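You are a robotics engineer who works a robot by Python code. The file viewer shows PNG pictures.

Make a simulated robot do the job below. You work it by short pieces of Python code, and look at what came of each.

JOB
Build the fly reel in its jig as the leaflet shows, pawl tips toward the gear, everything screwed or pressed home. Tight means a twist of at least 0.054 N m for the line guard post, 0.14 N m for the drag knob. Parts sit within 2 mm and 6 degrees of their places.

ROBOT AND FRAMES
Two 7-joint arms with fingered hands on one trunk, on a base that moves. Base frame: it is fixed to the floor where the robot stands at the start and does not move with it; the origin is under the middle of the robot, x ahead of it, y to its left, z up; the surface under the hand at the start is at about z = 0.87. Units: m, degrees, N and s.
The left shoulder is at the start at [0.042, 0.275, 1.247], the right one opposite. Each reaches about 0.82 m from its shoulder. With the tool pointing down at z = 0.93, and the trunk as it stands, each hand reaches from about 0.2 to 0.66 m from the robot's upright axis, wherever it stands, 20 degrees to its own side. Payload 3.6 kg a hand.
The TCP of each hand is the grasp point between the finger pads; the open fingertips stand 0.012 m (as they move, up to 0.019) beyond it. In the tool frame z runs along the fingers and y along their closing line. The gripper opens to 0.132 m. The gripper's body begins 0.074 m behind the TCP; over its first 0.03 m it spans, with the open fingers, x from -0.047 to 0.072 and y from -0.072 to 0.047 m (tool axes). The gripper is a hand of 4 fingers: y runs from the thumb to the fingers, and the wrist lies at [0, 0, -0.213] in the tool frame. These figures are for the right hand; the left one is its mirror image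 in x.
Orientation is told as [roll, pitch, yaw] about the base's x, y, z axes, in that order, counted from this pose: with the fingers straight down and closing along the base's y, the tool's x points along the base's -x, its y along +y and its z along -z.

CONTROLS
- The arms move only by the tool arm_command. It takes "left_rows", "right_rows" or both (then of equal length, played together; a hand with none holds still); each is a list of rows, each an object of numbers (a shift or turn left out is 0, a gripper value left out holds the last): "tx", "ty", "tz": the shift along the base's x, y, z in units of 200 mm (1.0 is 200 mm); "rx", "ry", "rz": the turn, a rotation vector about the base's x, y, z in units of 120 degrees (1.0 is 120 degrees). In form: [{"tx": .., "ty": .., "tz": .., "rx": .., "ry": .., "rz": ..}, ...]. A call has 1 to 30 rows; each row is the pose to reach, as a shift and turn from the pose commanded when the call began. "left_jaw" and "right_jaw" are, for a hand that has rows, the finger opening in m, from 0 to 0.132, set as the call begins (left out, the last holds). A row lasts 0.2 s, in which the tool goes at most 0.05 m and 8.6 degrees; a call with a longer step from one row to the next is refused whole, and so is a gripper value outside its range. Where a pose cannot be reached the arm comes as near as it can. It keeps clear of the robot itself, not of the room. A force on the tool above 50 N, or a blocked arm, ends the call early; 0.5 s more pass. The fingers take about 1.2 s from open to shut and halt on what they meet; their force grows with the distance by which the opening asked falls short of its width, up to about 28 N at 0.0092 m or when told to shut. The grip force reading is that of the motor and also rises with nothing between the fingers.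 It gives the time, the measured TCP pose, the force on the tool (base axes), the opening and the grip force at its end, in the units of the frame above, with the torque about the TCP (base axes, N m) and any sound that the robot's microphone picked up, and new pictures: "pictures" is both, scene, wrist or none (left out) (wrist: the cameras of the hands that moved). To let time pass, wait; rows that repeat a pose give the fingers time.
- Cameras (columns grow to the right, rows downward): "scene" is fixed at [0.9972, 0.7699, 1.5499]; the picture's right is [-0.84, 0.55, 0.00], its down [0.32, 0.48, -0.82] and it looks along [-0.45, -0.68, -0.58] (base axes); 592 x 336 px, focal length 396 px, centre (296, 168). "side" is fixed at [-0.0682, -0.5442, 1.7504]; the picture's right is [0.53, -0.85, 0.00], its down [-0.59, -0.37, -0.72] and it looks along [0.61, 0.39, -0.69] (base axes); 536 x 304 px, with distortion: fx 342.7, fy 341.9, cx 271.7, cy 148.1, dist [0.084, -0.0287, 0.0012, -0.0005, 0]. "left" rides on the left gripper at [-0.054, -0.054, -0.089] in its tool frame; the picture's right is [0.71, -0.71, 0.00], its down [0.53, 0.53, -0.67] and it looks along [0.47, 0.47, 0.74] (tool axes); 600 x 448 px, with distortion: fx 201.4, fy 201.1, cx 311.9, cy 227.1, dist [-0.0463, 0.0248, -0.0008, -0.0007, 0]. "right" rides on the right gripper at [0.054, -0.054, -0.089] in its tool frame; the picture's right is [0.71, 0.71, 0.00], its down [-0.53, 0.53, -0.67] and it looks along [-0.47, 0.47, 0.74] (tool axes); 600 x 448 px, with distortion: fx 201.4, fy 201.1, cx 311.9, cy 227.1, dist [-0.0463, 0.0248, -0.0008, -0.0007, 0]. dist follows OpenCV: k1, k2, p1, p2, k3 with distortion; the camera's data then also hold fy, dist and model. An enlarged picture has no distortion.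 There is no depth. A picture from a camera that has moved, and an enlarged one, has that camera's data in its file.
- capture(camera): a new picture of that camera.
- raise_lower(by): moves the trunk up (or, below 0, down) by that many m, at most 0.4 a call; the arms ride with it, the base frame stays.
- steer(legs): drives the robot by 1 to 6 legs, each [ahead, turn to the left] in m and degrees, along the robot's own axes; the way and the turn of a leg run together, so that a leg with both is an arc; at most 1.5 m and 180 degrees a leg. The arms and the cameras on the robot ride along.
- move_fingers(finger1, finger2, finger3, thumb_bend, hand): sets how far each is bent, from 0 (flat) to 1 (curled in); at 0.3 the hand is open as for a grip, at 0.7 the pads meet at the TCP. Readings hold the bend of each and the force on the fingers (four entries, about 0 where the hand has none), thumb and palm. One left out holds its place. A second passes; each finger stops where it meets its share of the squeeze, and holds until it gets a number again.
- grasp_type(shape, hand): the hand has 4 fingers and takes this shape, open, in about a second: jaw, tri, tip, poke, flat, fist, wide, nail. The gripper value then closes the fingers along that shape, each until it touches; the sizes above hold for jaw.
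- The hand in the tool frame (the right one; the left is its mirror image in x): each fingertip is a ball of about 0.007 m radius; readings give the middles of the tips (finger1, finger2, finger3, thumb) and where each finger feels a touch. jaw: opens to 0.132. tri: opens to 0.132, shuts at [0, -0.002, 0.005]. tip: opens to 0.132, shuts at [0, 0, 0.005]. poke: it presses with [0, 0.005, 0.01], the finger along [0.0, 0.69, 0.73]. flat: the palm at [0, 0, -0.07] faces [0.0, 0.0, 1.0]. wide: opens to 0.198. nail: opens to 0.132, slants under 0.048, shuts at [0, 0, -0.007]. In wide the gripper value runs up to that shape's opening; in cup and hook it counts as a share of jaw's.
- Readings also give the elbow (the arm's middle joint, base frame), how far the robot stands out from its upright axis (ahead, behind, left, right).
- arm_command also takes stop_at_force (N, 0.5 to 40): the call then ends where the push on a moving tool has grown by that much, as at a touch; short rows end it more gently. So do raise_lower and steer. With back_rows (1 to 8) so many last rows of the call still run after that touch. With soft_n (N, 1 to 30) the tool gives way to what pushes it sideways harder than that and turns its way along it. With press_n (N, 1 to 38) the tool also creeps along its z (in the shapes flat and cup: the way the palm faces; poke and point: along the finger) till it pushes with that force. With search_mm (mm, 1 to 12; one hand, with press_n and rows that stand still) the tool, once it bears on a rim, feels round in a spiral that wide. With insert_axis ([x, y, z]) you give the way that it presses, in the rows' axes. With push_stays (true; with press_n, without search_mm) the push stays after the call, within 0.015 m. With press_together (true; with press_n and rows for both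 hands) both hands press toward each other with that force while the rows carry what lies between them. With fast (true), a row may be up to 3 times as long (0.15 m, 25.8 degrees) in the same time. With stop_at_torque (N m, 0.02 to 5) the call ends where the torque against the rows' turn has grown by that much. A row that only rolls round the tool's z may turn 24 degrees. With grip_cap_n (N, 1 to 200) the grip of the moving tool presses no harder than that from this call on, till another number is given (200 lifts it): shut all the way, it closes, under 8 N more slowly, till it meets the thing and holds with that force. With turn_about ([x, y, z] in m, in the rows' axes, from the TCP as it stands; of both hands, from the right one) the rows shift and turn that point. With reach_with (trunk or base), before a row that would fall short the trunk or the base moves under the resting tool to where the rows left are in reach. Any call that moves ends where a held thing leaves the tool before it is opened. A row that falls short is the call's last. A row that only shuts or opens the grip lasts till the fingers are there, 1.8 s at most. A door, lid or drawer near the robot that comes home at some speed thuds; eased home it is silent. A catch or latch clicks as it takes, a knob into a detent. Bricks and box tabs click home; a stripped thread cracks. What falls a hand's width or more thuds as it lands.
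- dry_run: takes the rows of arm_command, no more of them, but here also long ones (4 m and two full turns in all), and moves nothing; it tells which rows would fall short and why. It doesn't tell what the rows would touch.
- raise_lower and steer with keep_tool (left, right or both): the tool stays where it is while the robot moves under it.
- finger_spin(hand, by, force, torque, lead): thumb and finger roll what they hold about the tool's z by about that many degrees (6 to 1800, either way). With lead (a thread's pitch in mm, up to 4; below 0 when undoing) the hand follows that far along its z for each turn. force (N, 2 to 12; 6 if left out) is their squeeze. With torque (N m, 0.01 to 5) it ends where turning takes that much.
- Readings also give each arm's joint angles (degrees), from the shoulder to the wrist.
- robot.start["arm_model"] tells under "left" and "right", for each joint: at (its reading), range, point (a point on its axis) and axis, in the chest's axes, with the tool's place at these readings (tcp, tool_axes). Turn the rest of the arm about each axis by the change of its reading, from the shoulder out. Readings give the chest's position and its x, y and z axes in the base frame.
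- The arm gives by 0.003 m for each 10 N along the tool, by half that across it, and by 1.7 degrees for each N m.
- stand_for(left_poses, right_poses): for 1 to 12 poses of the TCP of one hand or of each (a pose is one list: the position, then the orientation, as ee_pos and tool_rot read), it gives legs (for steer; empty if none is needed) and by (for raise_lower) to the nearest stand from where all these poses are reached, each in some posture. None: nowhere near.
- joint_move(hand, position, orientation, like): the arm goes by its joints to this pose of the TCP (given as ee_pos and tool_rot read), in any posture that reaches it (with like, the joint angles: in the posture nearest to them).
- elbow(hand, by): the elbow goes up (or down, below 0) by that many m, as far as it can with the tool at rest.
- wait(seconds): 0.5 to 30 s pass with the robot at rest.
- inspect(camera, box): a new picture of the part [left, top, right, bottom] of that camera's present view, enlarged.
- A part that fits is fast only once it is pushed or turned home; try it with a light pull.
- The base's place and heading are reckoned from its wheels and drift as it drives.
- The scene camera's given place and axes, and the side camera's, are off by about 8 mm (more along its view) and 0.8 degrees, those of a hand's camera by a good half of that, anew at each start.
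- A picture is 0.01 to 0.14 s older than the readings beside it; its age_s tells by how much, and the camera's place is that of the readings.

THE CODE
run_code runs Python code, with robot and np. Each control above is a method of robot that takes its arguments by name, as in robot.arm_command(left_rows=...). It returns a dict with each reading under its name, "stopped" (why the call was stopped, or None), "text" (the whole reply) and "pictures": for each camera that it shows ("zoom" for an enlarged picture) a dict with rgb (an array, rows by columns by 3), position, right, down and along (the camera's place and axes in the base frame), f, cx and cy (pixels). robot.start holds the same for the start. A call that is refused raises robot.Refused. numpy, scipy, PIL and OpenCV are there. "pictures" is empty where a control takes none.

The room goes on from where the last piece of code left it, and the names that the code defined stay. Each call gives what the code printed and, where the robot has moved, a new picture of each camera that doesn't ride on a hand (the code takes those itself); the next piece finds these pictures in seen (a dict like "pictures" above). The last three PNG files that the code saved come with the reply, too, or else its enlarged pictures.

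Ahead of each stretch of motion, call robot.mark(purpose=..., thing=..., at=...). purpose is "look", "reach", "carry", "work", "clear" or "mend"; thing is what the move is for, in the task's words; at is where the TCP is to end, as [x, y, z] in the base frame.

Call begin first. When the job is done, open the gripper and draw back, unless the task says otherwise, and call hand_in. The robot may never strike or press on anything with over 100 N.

Request:
begin()

```text
The code runs in /workdir/runs/start0.
time: 0.0
left_ee_pos: [0.4162, 0.0437, 1.1637]
left_tool_rot: [0.1, 0.1, 0.0]
left_contact_force: [0.3, 0.9, 0.4]
left_ft_torque: [0.0, 0.02, -0.02]
left_finger_gap: 0.1321
left_finger_force: 0.0
left_shape: jaw
left_bend: [0.3, 0.3, 0.3, 0.3]
left_finger forces: [0.0, 0.0, 0.0, 0.0, 0.0, 0.0]
left_fingertips: [[-0.0732, -0.0003, 0.0058], [-0.0001, 0.0739, 0.0047], [0.0732, -0.0005, 0.0049], [-0.0001, -0.0731, 0.0049]]
left_joint angles: [101.7, 34.6, -68.2, 91.9, -74.3, 97.4, -9.7]
left_elbow: [0.3419, 0.3153, 1.3345]
right_ee_pos: [0.4007, -0.4178, 1.1346]
right_tool_rot: [-0.1, 0.0, 0.0]
right_contact_force: [-0.2, 0.0, -0.4]
right_ft_torque: [-0.01, -0.03, -0.03]
right_finger_gap: 0.132
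right_finger_force: 0.0
right_shape: jaw
right_bend: [0.3, 0.3, 0.3, 0.3]
right_finger forces: [0.0, 0.0, 0.0, 0.1, 0.1, 0.1]
right_fingertips: [[0.0723, 0.0002, 0.0046], [-0.0006, 0.0721, 0.005], [-0.0725, 0.0, 0.0053], [0.0003, -0.0727, 0.005]]
right_joint angles: [53.5, 82.1, -28.8, 106.9, -82.3, 109.4, 128.4]
right_elbow: [0.1707, -0.5627, 1.2514]
trunk travel left (down, up): [-0.5, 0.176]
robot x, y, heading: [0.0008, -0.0015, -0.2]
stands out: [0.498, 0.261, 0.376, 0.633]
chest position: [0.0031, -0.0006, 1.2225]
chest axes: [[0.9999, 0.0, -0.0109], [0.0, 1.0, 0.0], [0.0109, 0.0, 0.9999]]
at 0 s; pictures: scene, side
```

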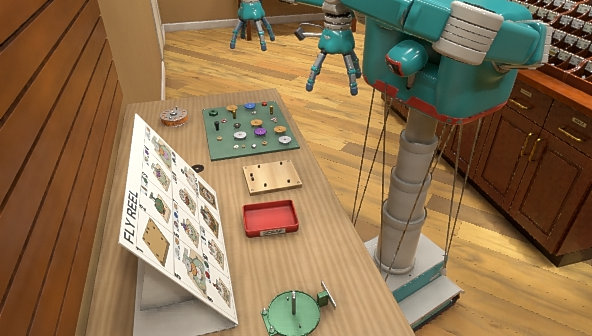

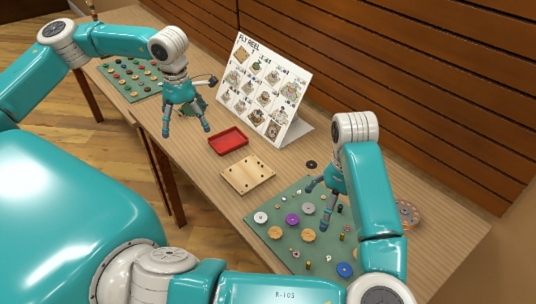

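```python
from PIL import Image
import cv2
print(robot.start.keys())
def save(p,name,scale=1):
    im=Image.fromarray(p['rgb'])
    if scale!=1: im=im.resize((int(im.width*scale),int(im.height*scale)),Image.LANCZOS)
    im.save(name)
r=robot.inspect(camera='side',box=[210,25,320,155])
p=r['pictures']['zoom']; print(p['rgb'].shape,{k:v for k,v in p.items() if k!='rgb'})
save(p,'a.png')
r=robot.capture(camera='left'); save(r['pictures']['left'],'b.png',2)
r=robot.capture(camera='right'); save(r['pictures']['right'],'c.png',2)
```

```text
dict_keys(['stopped', 'text', 'time', 'left_ee_pos', 'left_tool_rot', 'left_contact_force', 'left_ft_torque', 'left_finger_gap', 'left_finger_force', 'left_shape', 'left_bend', 'left_finger forces', 'left_fingertips', 'left_joint angles', 'left_elbow', 'right_ee_pos', 'right_tool_rot', 'right_contact_force', 'right_ft_torque', 'right_finger_gap', 'right_finger_force', 'right_shape', 'right_bend', 'right_finger forces', 'right_fingertips', 'right_joint angles', 'right_elbow', 'trunk travel left (down, up)', 'robot x, y, heading', 'stands out', 'chest position', 'chest axes', 'pictures', 'arm_model'])
(306, 536, 3) {'position': array([-0.0682, -0.5442,  1.7504]), 'right': array([ 0.5342, -0.8453,  0.    ]), 'down': array([-0.5856, -0.3701, -0.7212]), 'along': array([ 0.6097,  0.3853, -0.6927]), 'f': 812.6, 'cx': 283.6, 'cy': 289.8, 'age_s': 0.093}
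at 0 s; pictures: a.png, b.png, c.png
```

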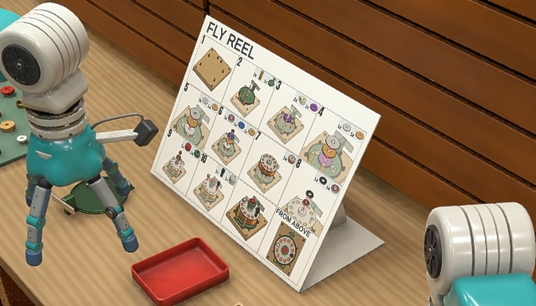

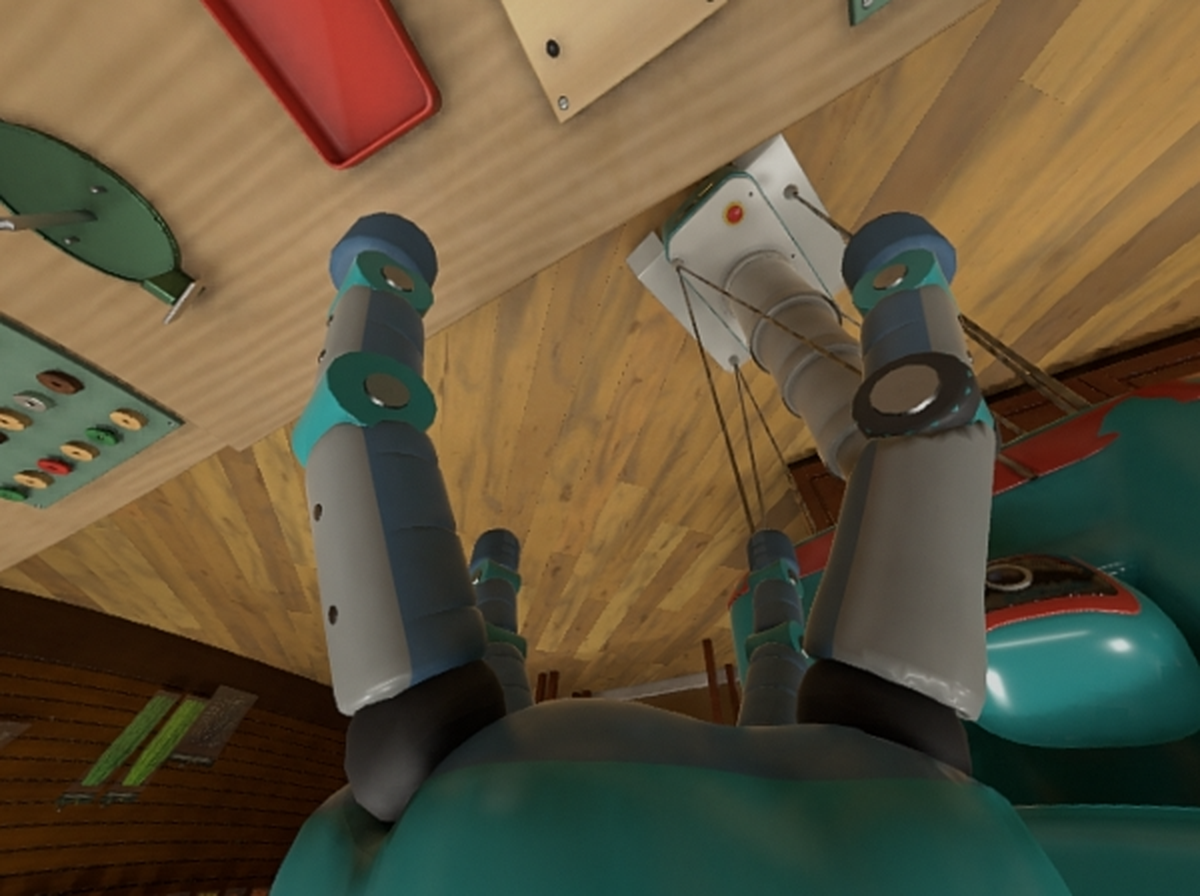

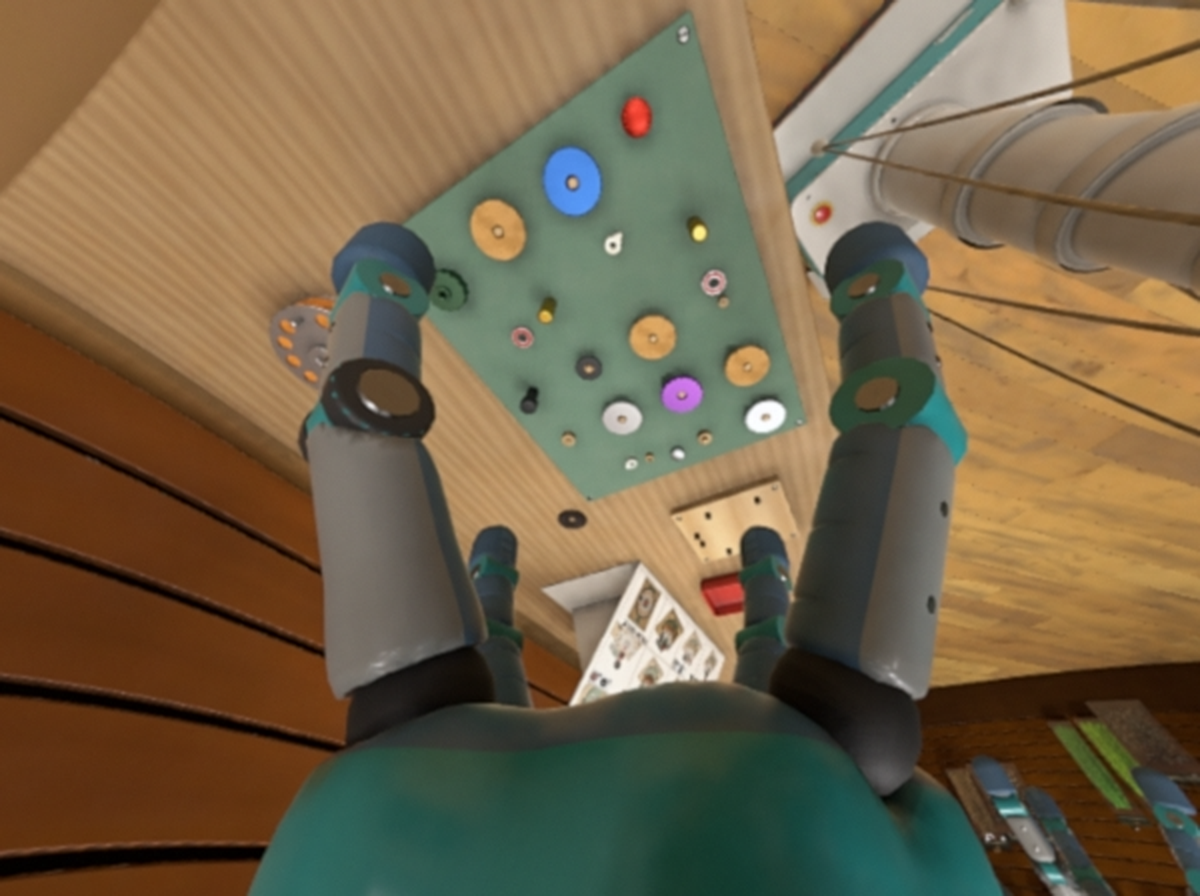

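```python
def zoom(cam,box):
    return robot.inspect(camera=cam,box=list(box))['pictures']['zoom']
z1=zoom('side',[225,35,300,78]); z2=zoom('side',[215,70,300,118]); z3=zoom('side',[235,105,310,148])
for z,n in zip((z1,z2,z3),'abc'):
    print(z['rgb'].shape,z['f']); save(z,n+'.png',2.4)
```

```text
(306, 536, 3) 2458.6
(306, 536, 3) 2166.2
(306, 536, 3) 2436.2
at 0 s; pictures: a.png, b.png, c.png
```

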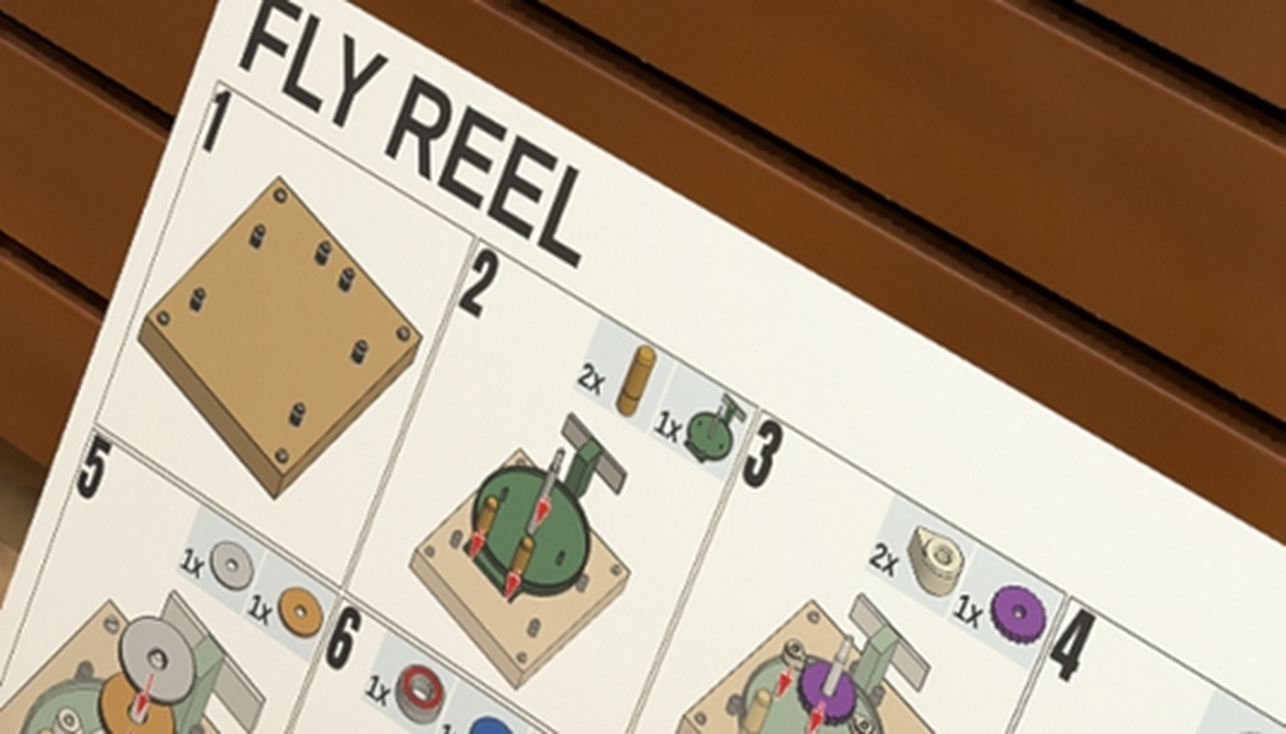

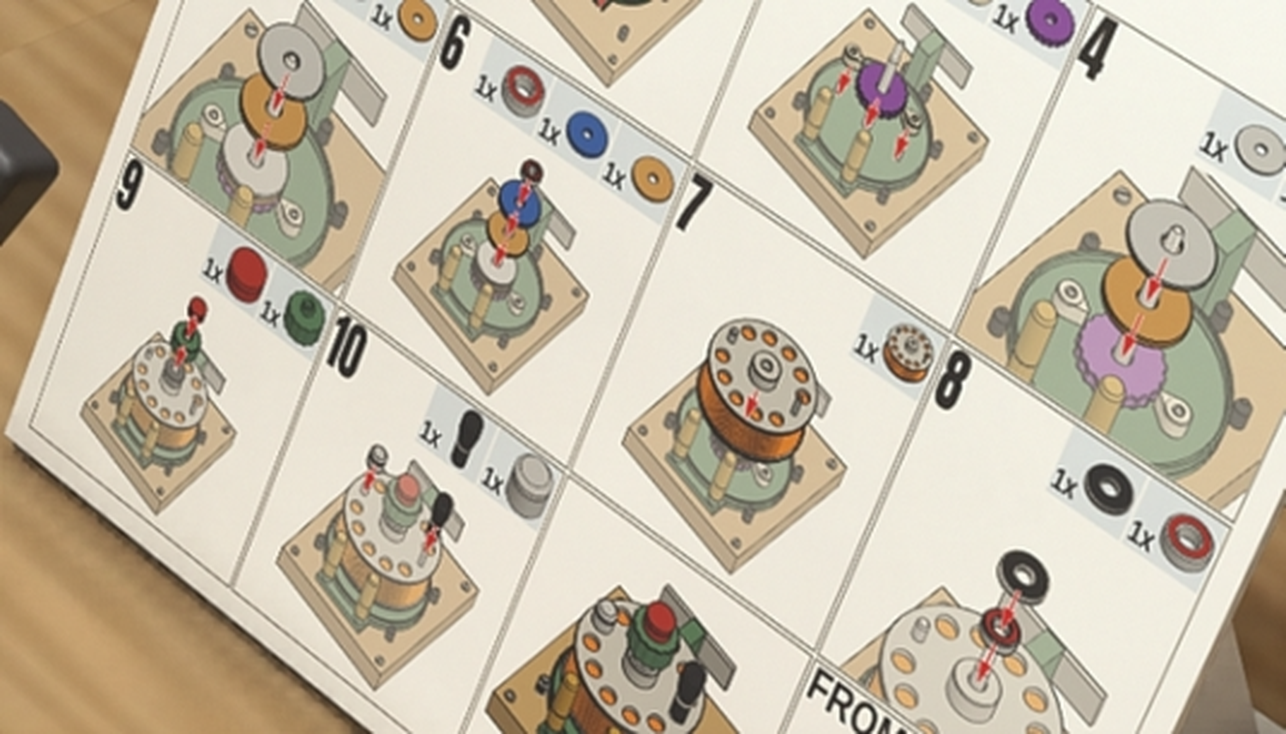

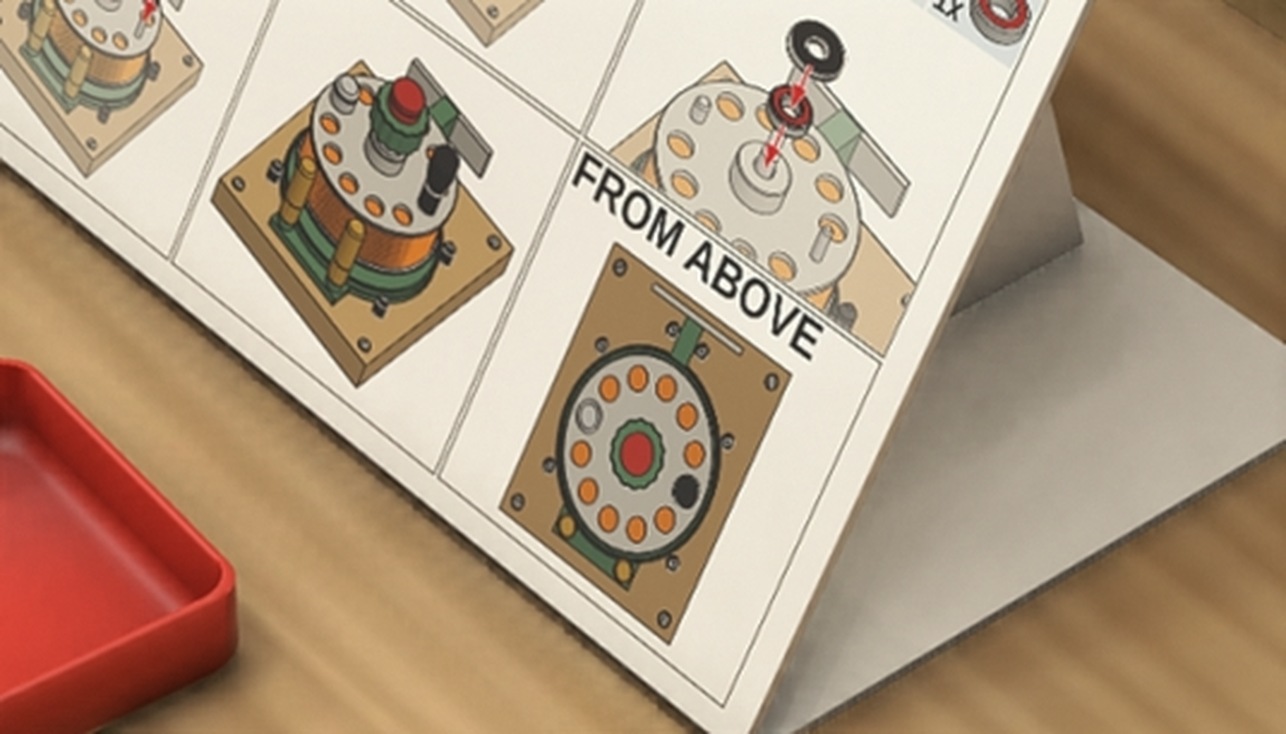

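```python
zs=[zoom('side',b) for b in ([245,53,277,77],[266,60,298,88],[281,70,313,103])]
for z,n in zip(zs,'abc'):
    print(z['rgb'].shape,z['f']); save(z,n+'.png',2.4)
```

```text
(306, 536, 3) 4410.0
(306, 536, 3) 3781.8
(306, 536, 3) 3188.6
at 0 s; pictures: a.png, b.png, c.png
```

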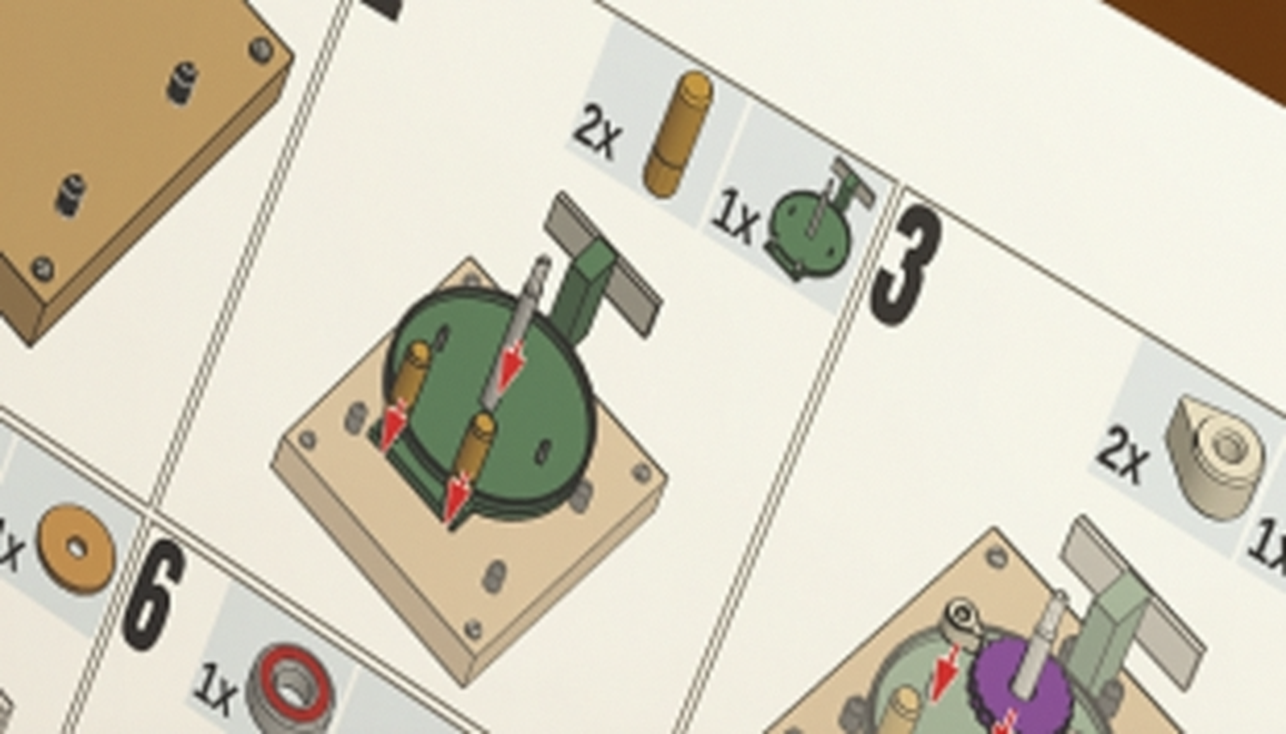

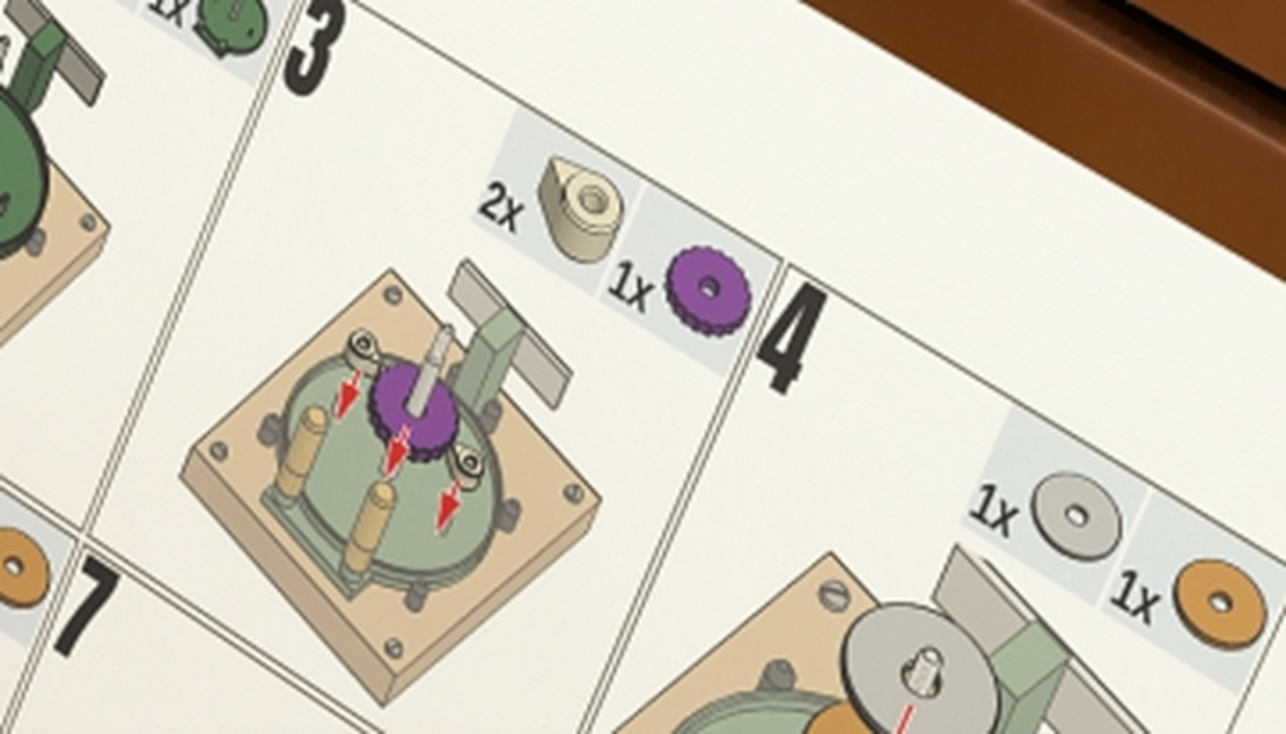

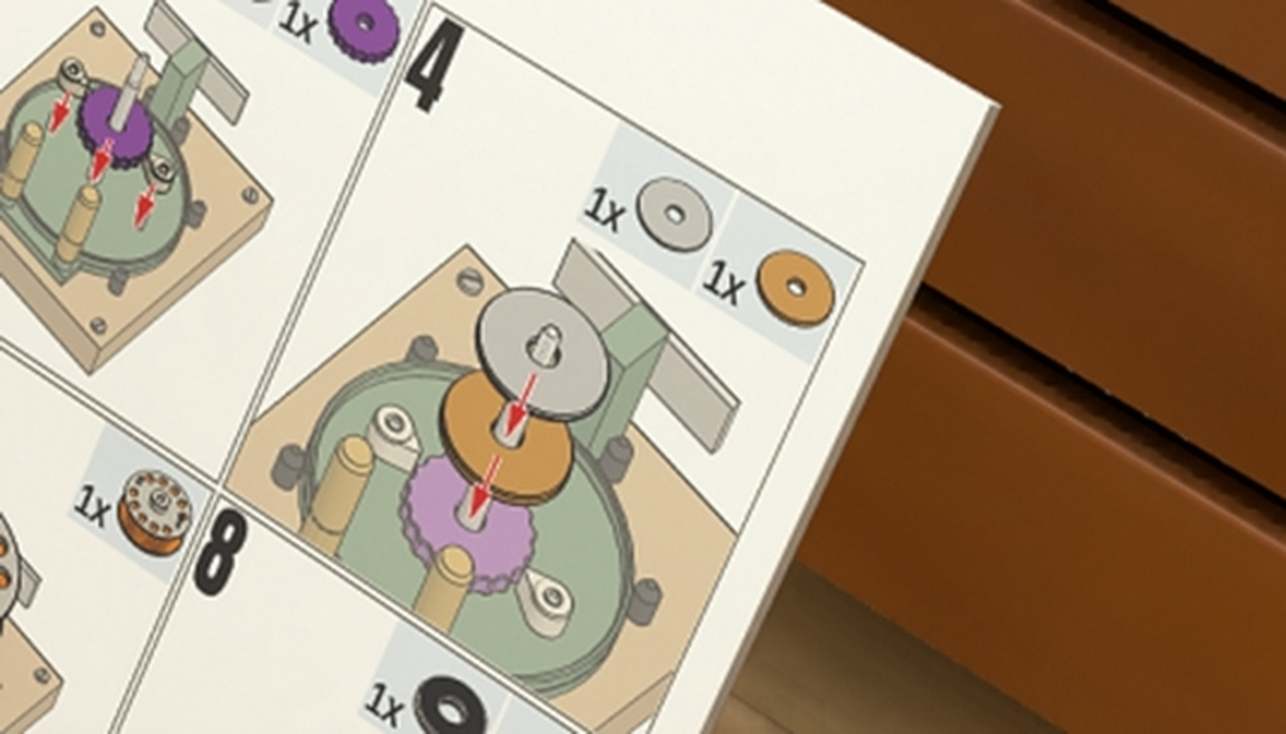

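```python
zs=[zoom('side',b) for b in ([225,66,265,95],[217,78,257,112],[253,82,298,118])]
for z,n in zip(zs,'abc'):
    print(z['rgb'].shape,z['f']); save(z,n+'.png',2.4)
```

```text
(306, 536, 3) 3634.0
(306, 536, 3) 3090.1
(306, 536, 3) 2923.5
at 0 s; pictures: a.png, b.png, c.png
```

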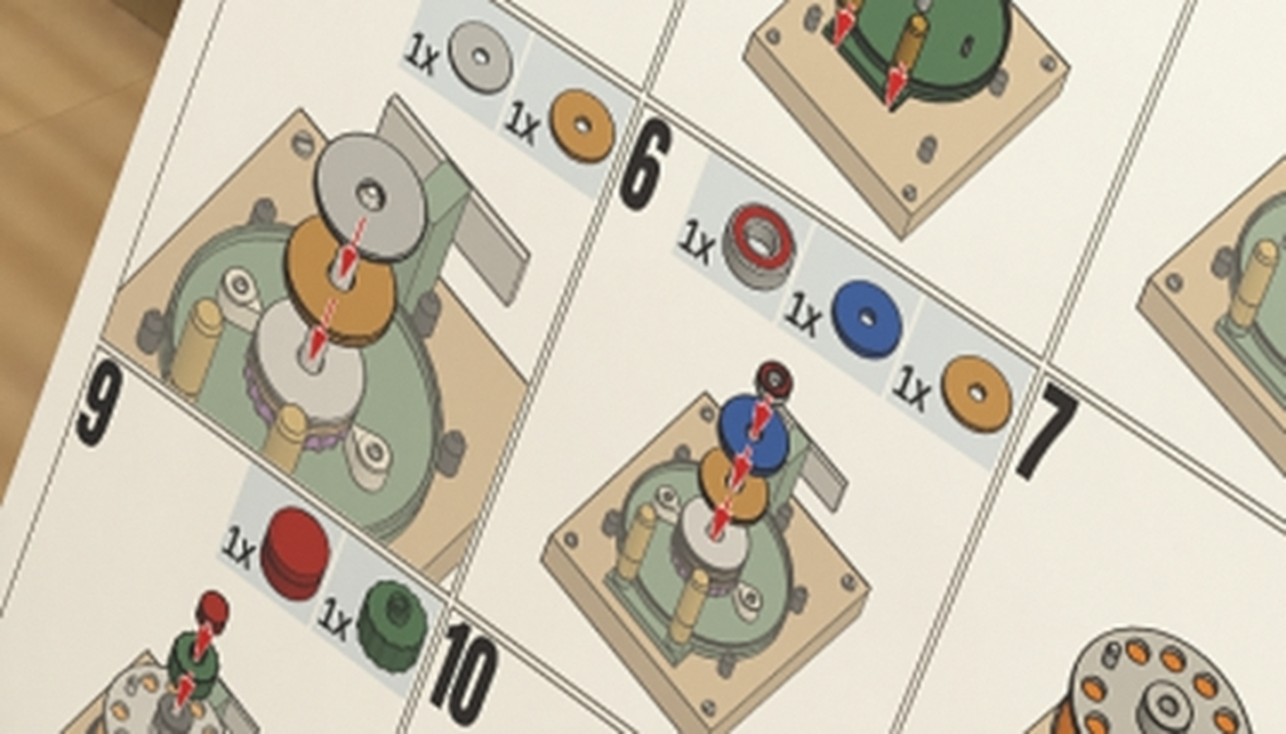

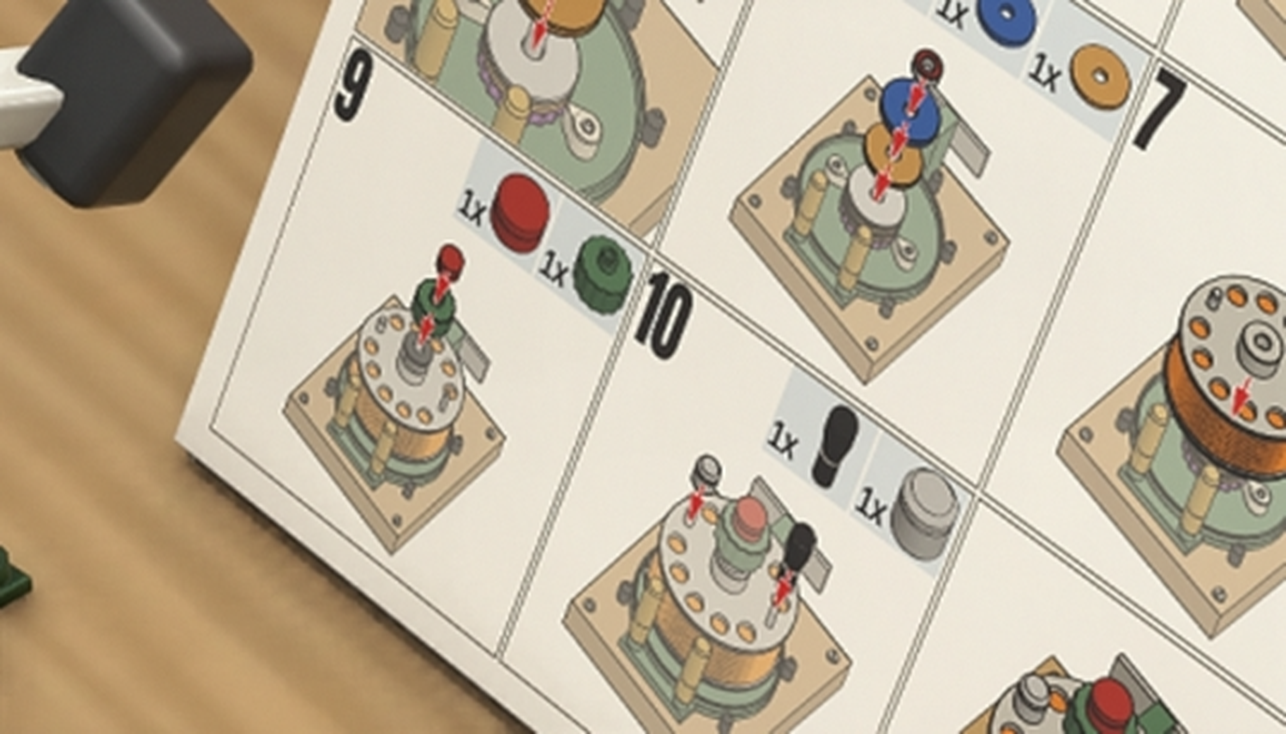

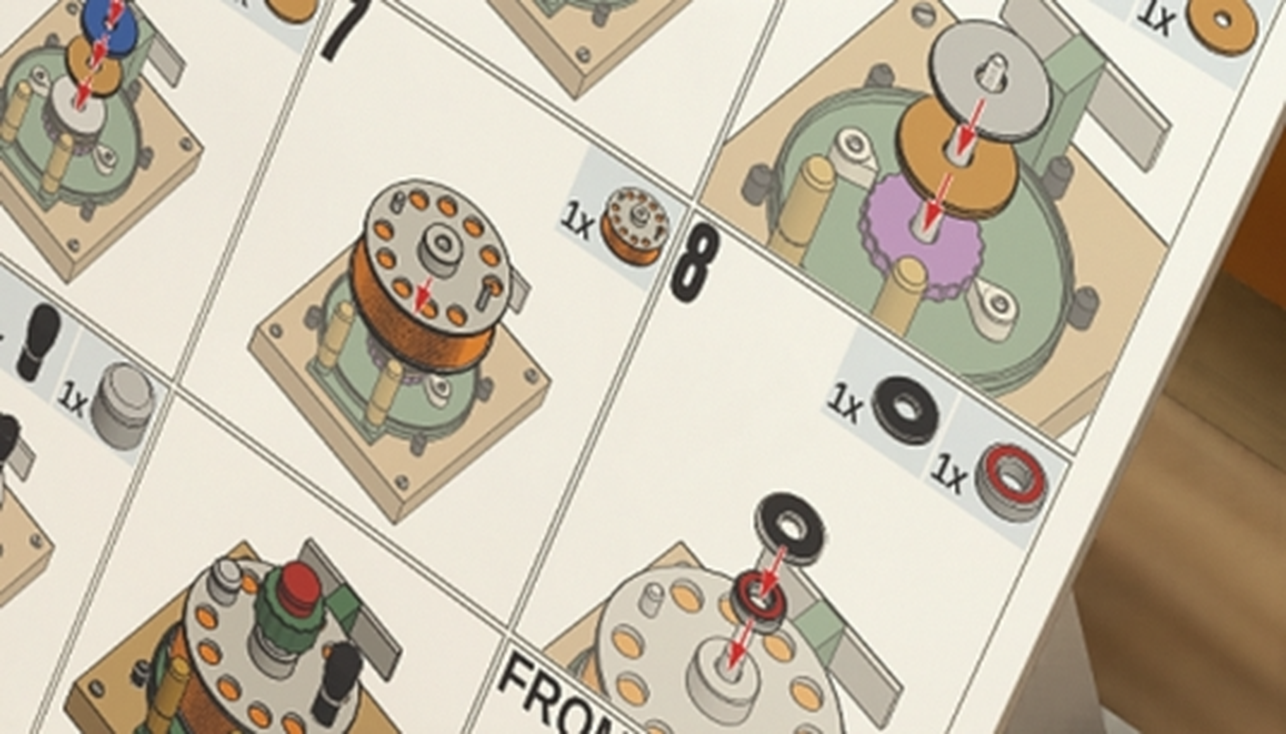

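```python
zs=[zoom('scene',b) for b in ([198,95,305,162],[235,155,310,240],[250,275,345,336])]
for z,n in zip(zs,'abc'):
    print(z['rgb'].shape,z['f']); save(z,n+'.png',2.4)
```

```text
(336, 592, 3) 1987.5
(336, 592, 3) 1566.6
(336, 592, 3) 2183.0
at 0 s; pictures: a.png, b.png, c.png
```

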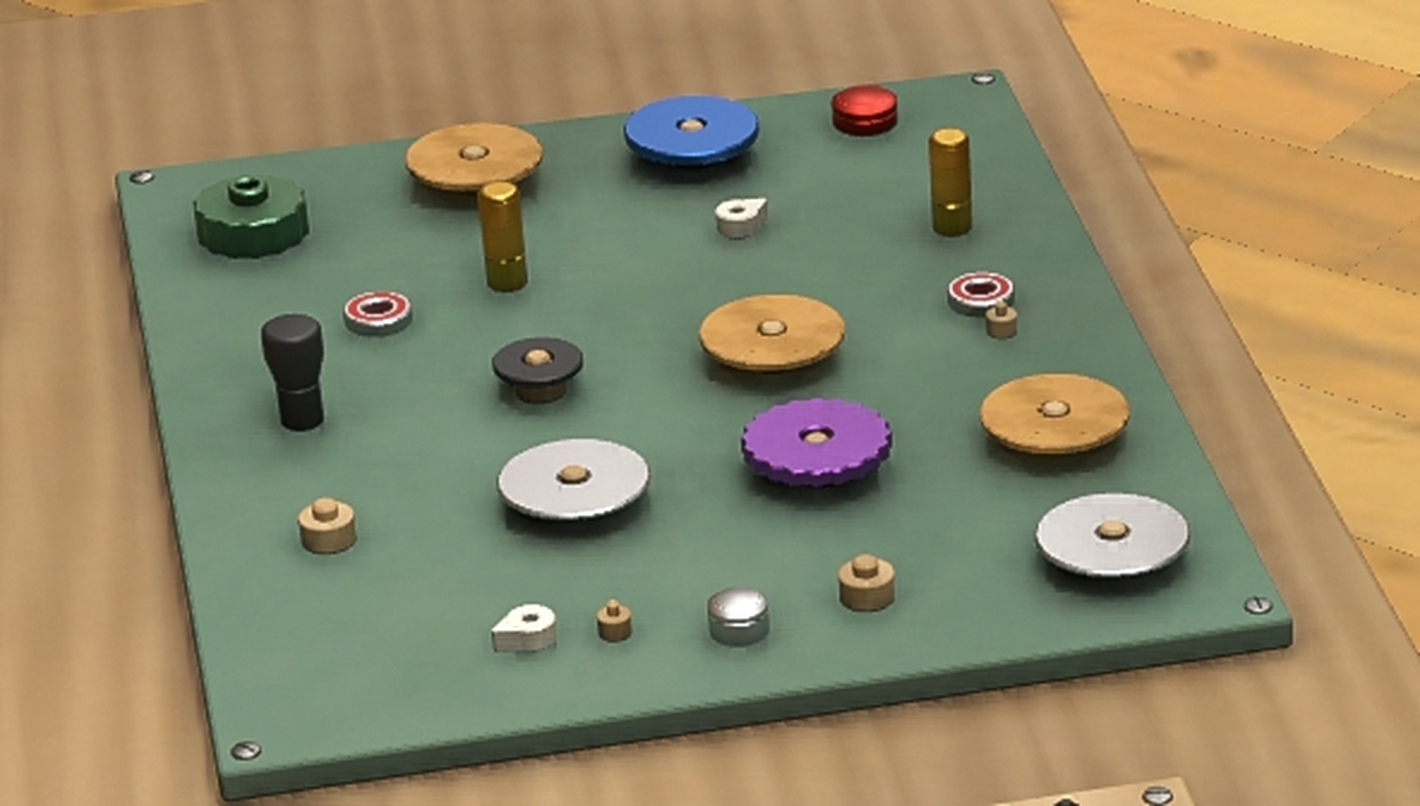

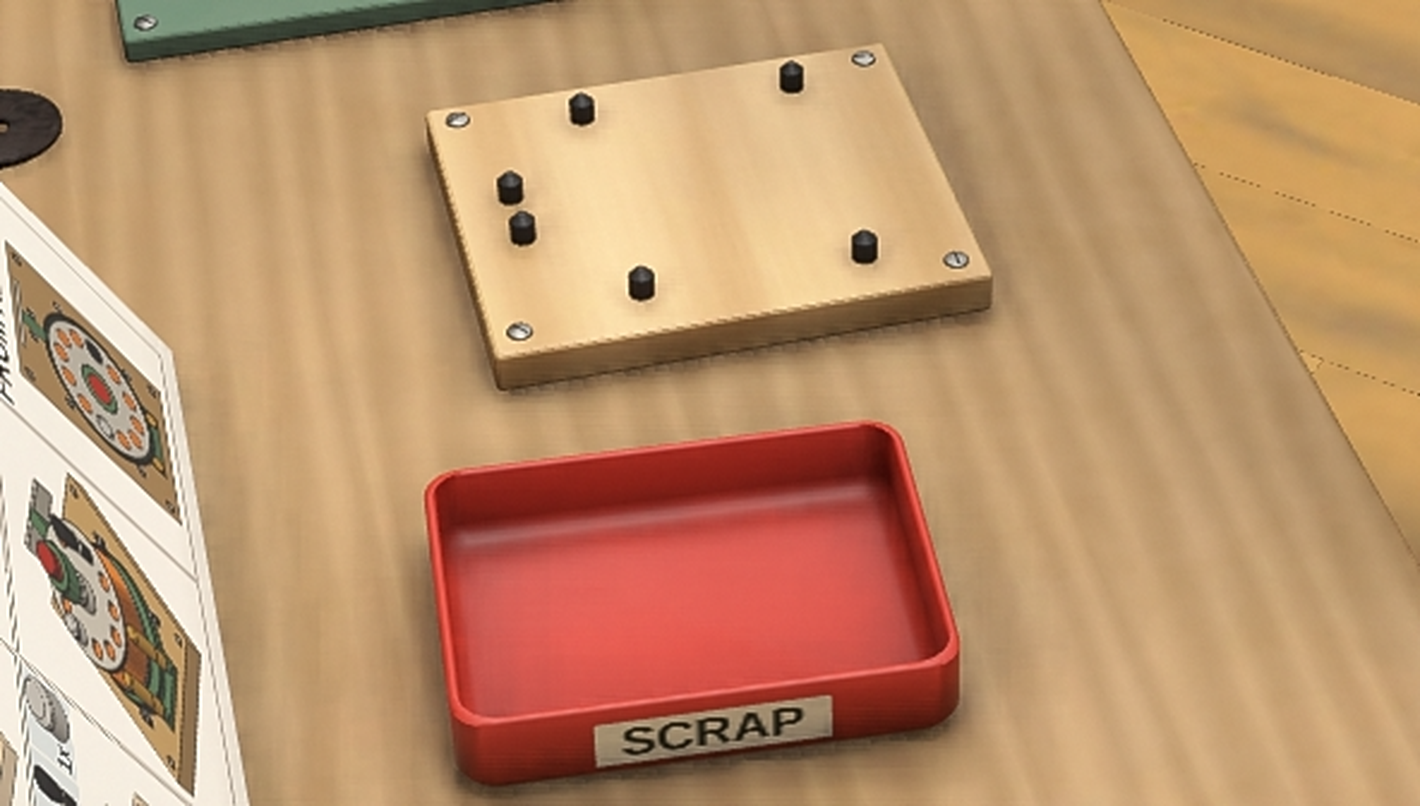

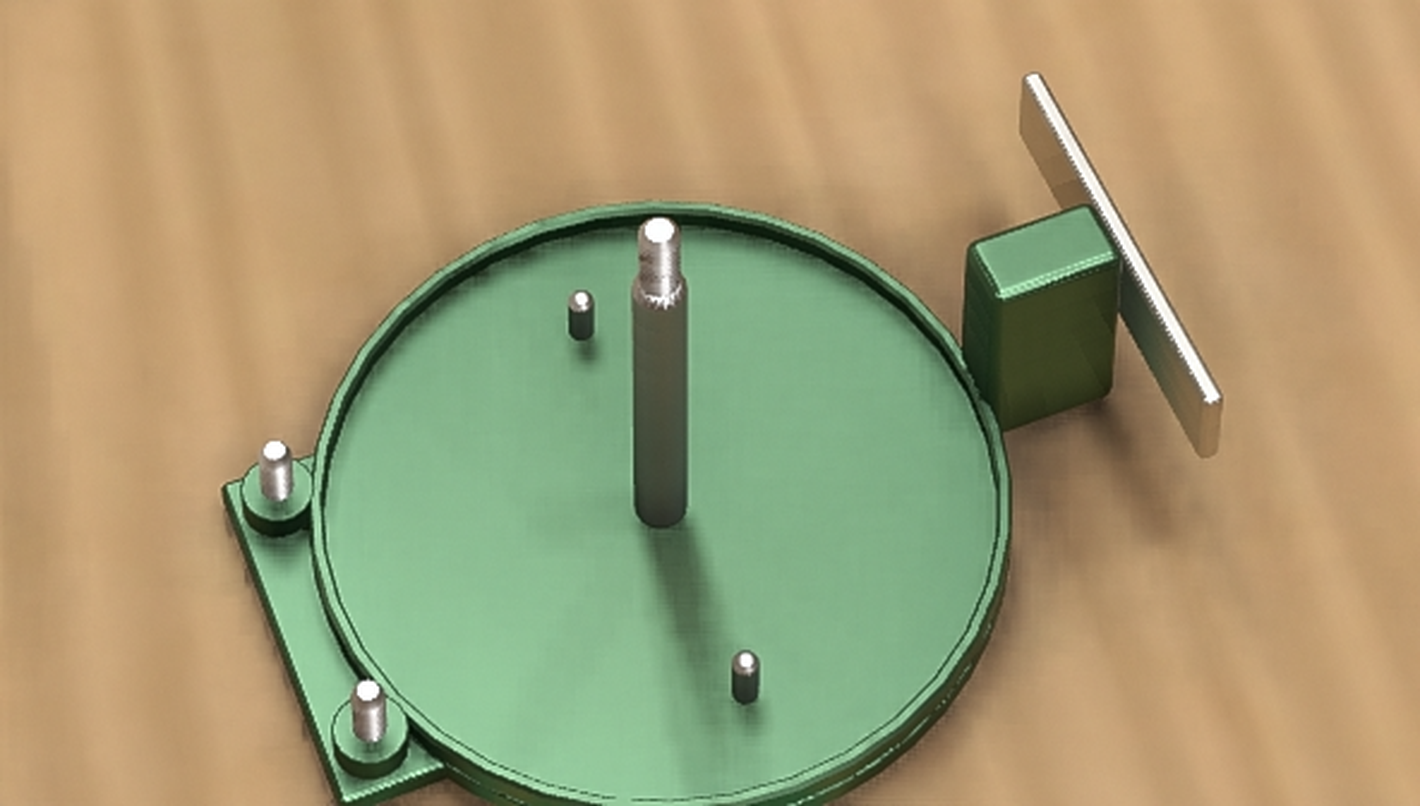

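```python
zs=[zoom('scene',[150,95,200,135]),zoom('scene',[175,150,225,185]),zoom('side',[85,45,175,115])]
for z,n in zip(zs,'abc'):
    print(z['rgb'].shape,z['f']); save(z,n+'.png',2.4)
```

```text
(336, 592, 3) 3329.1
(336, 592, 3) 3804.6
(306, 536, 3) 1511.0
at 0 s; pictures: a.png, b.png, c.png
```

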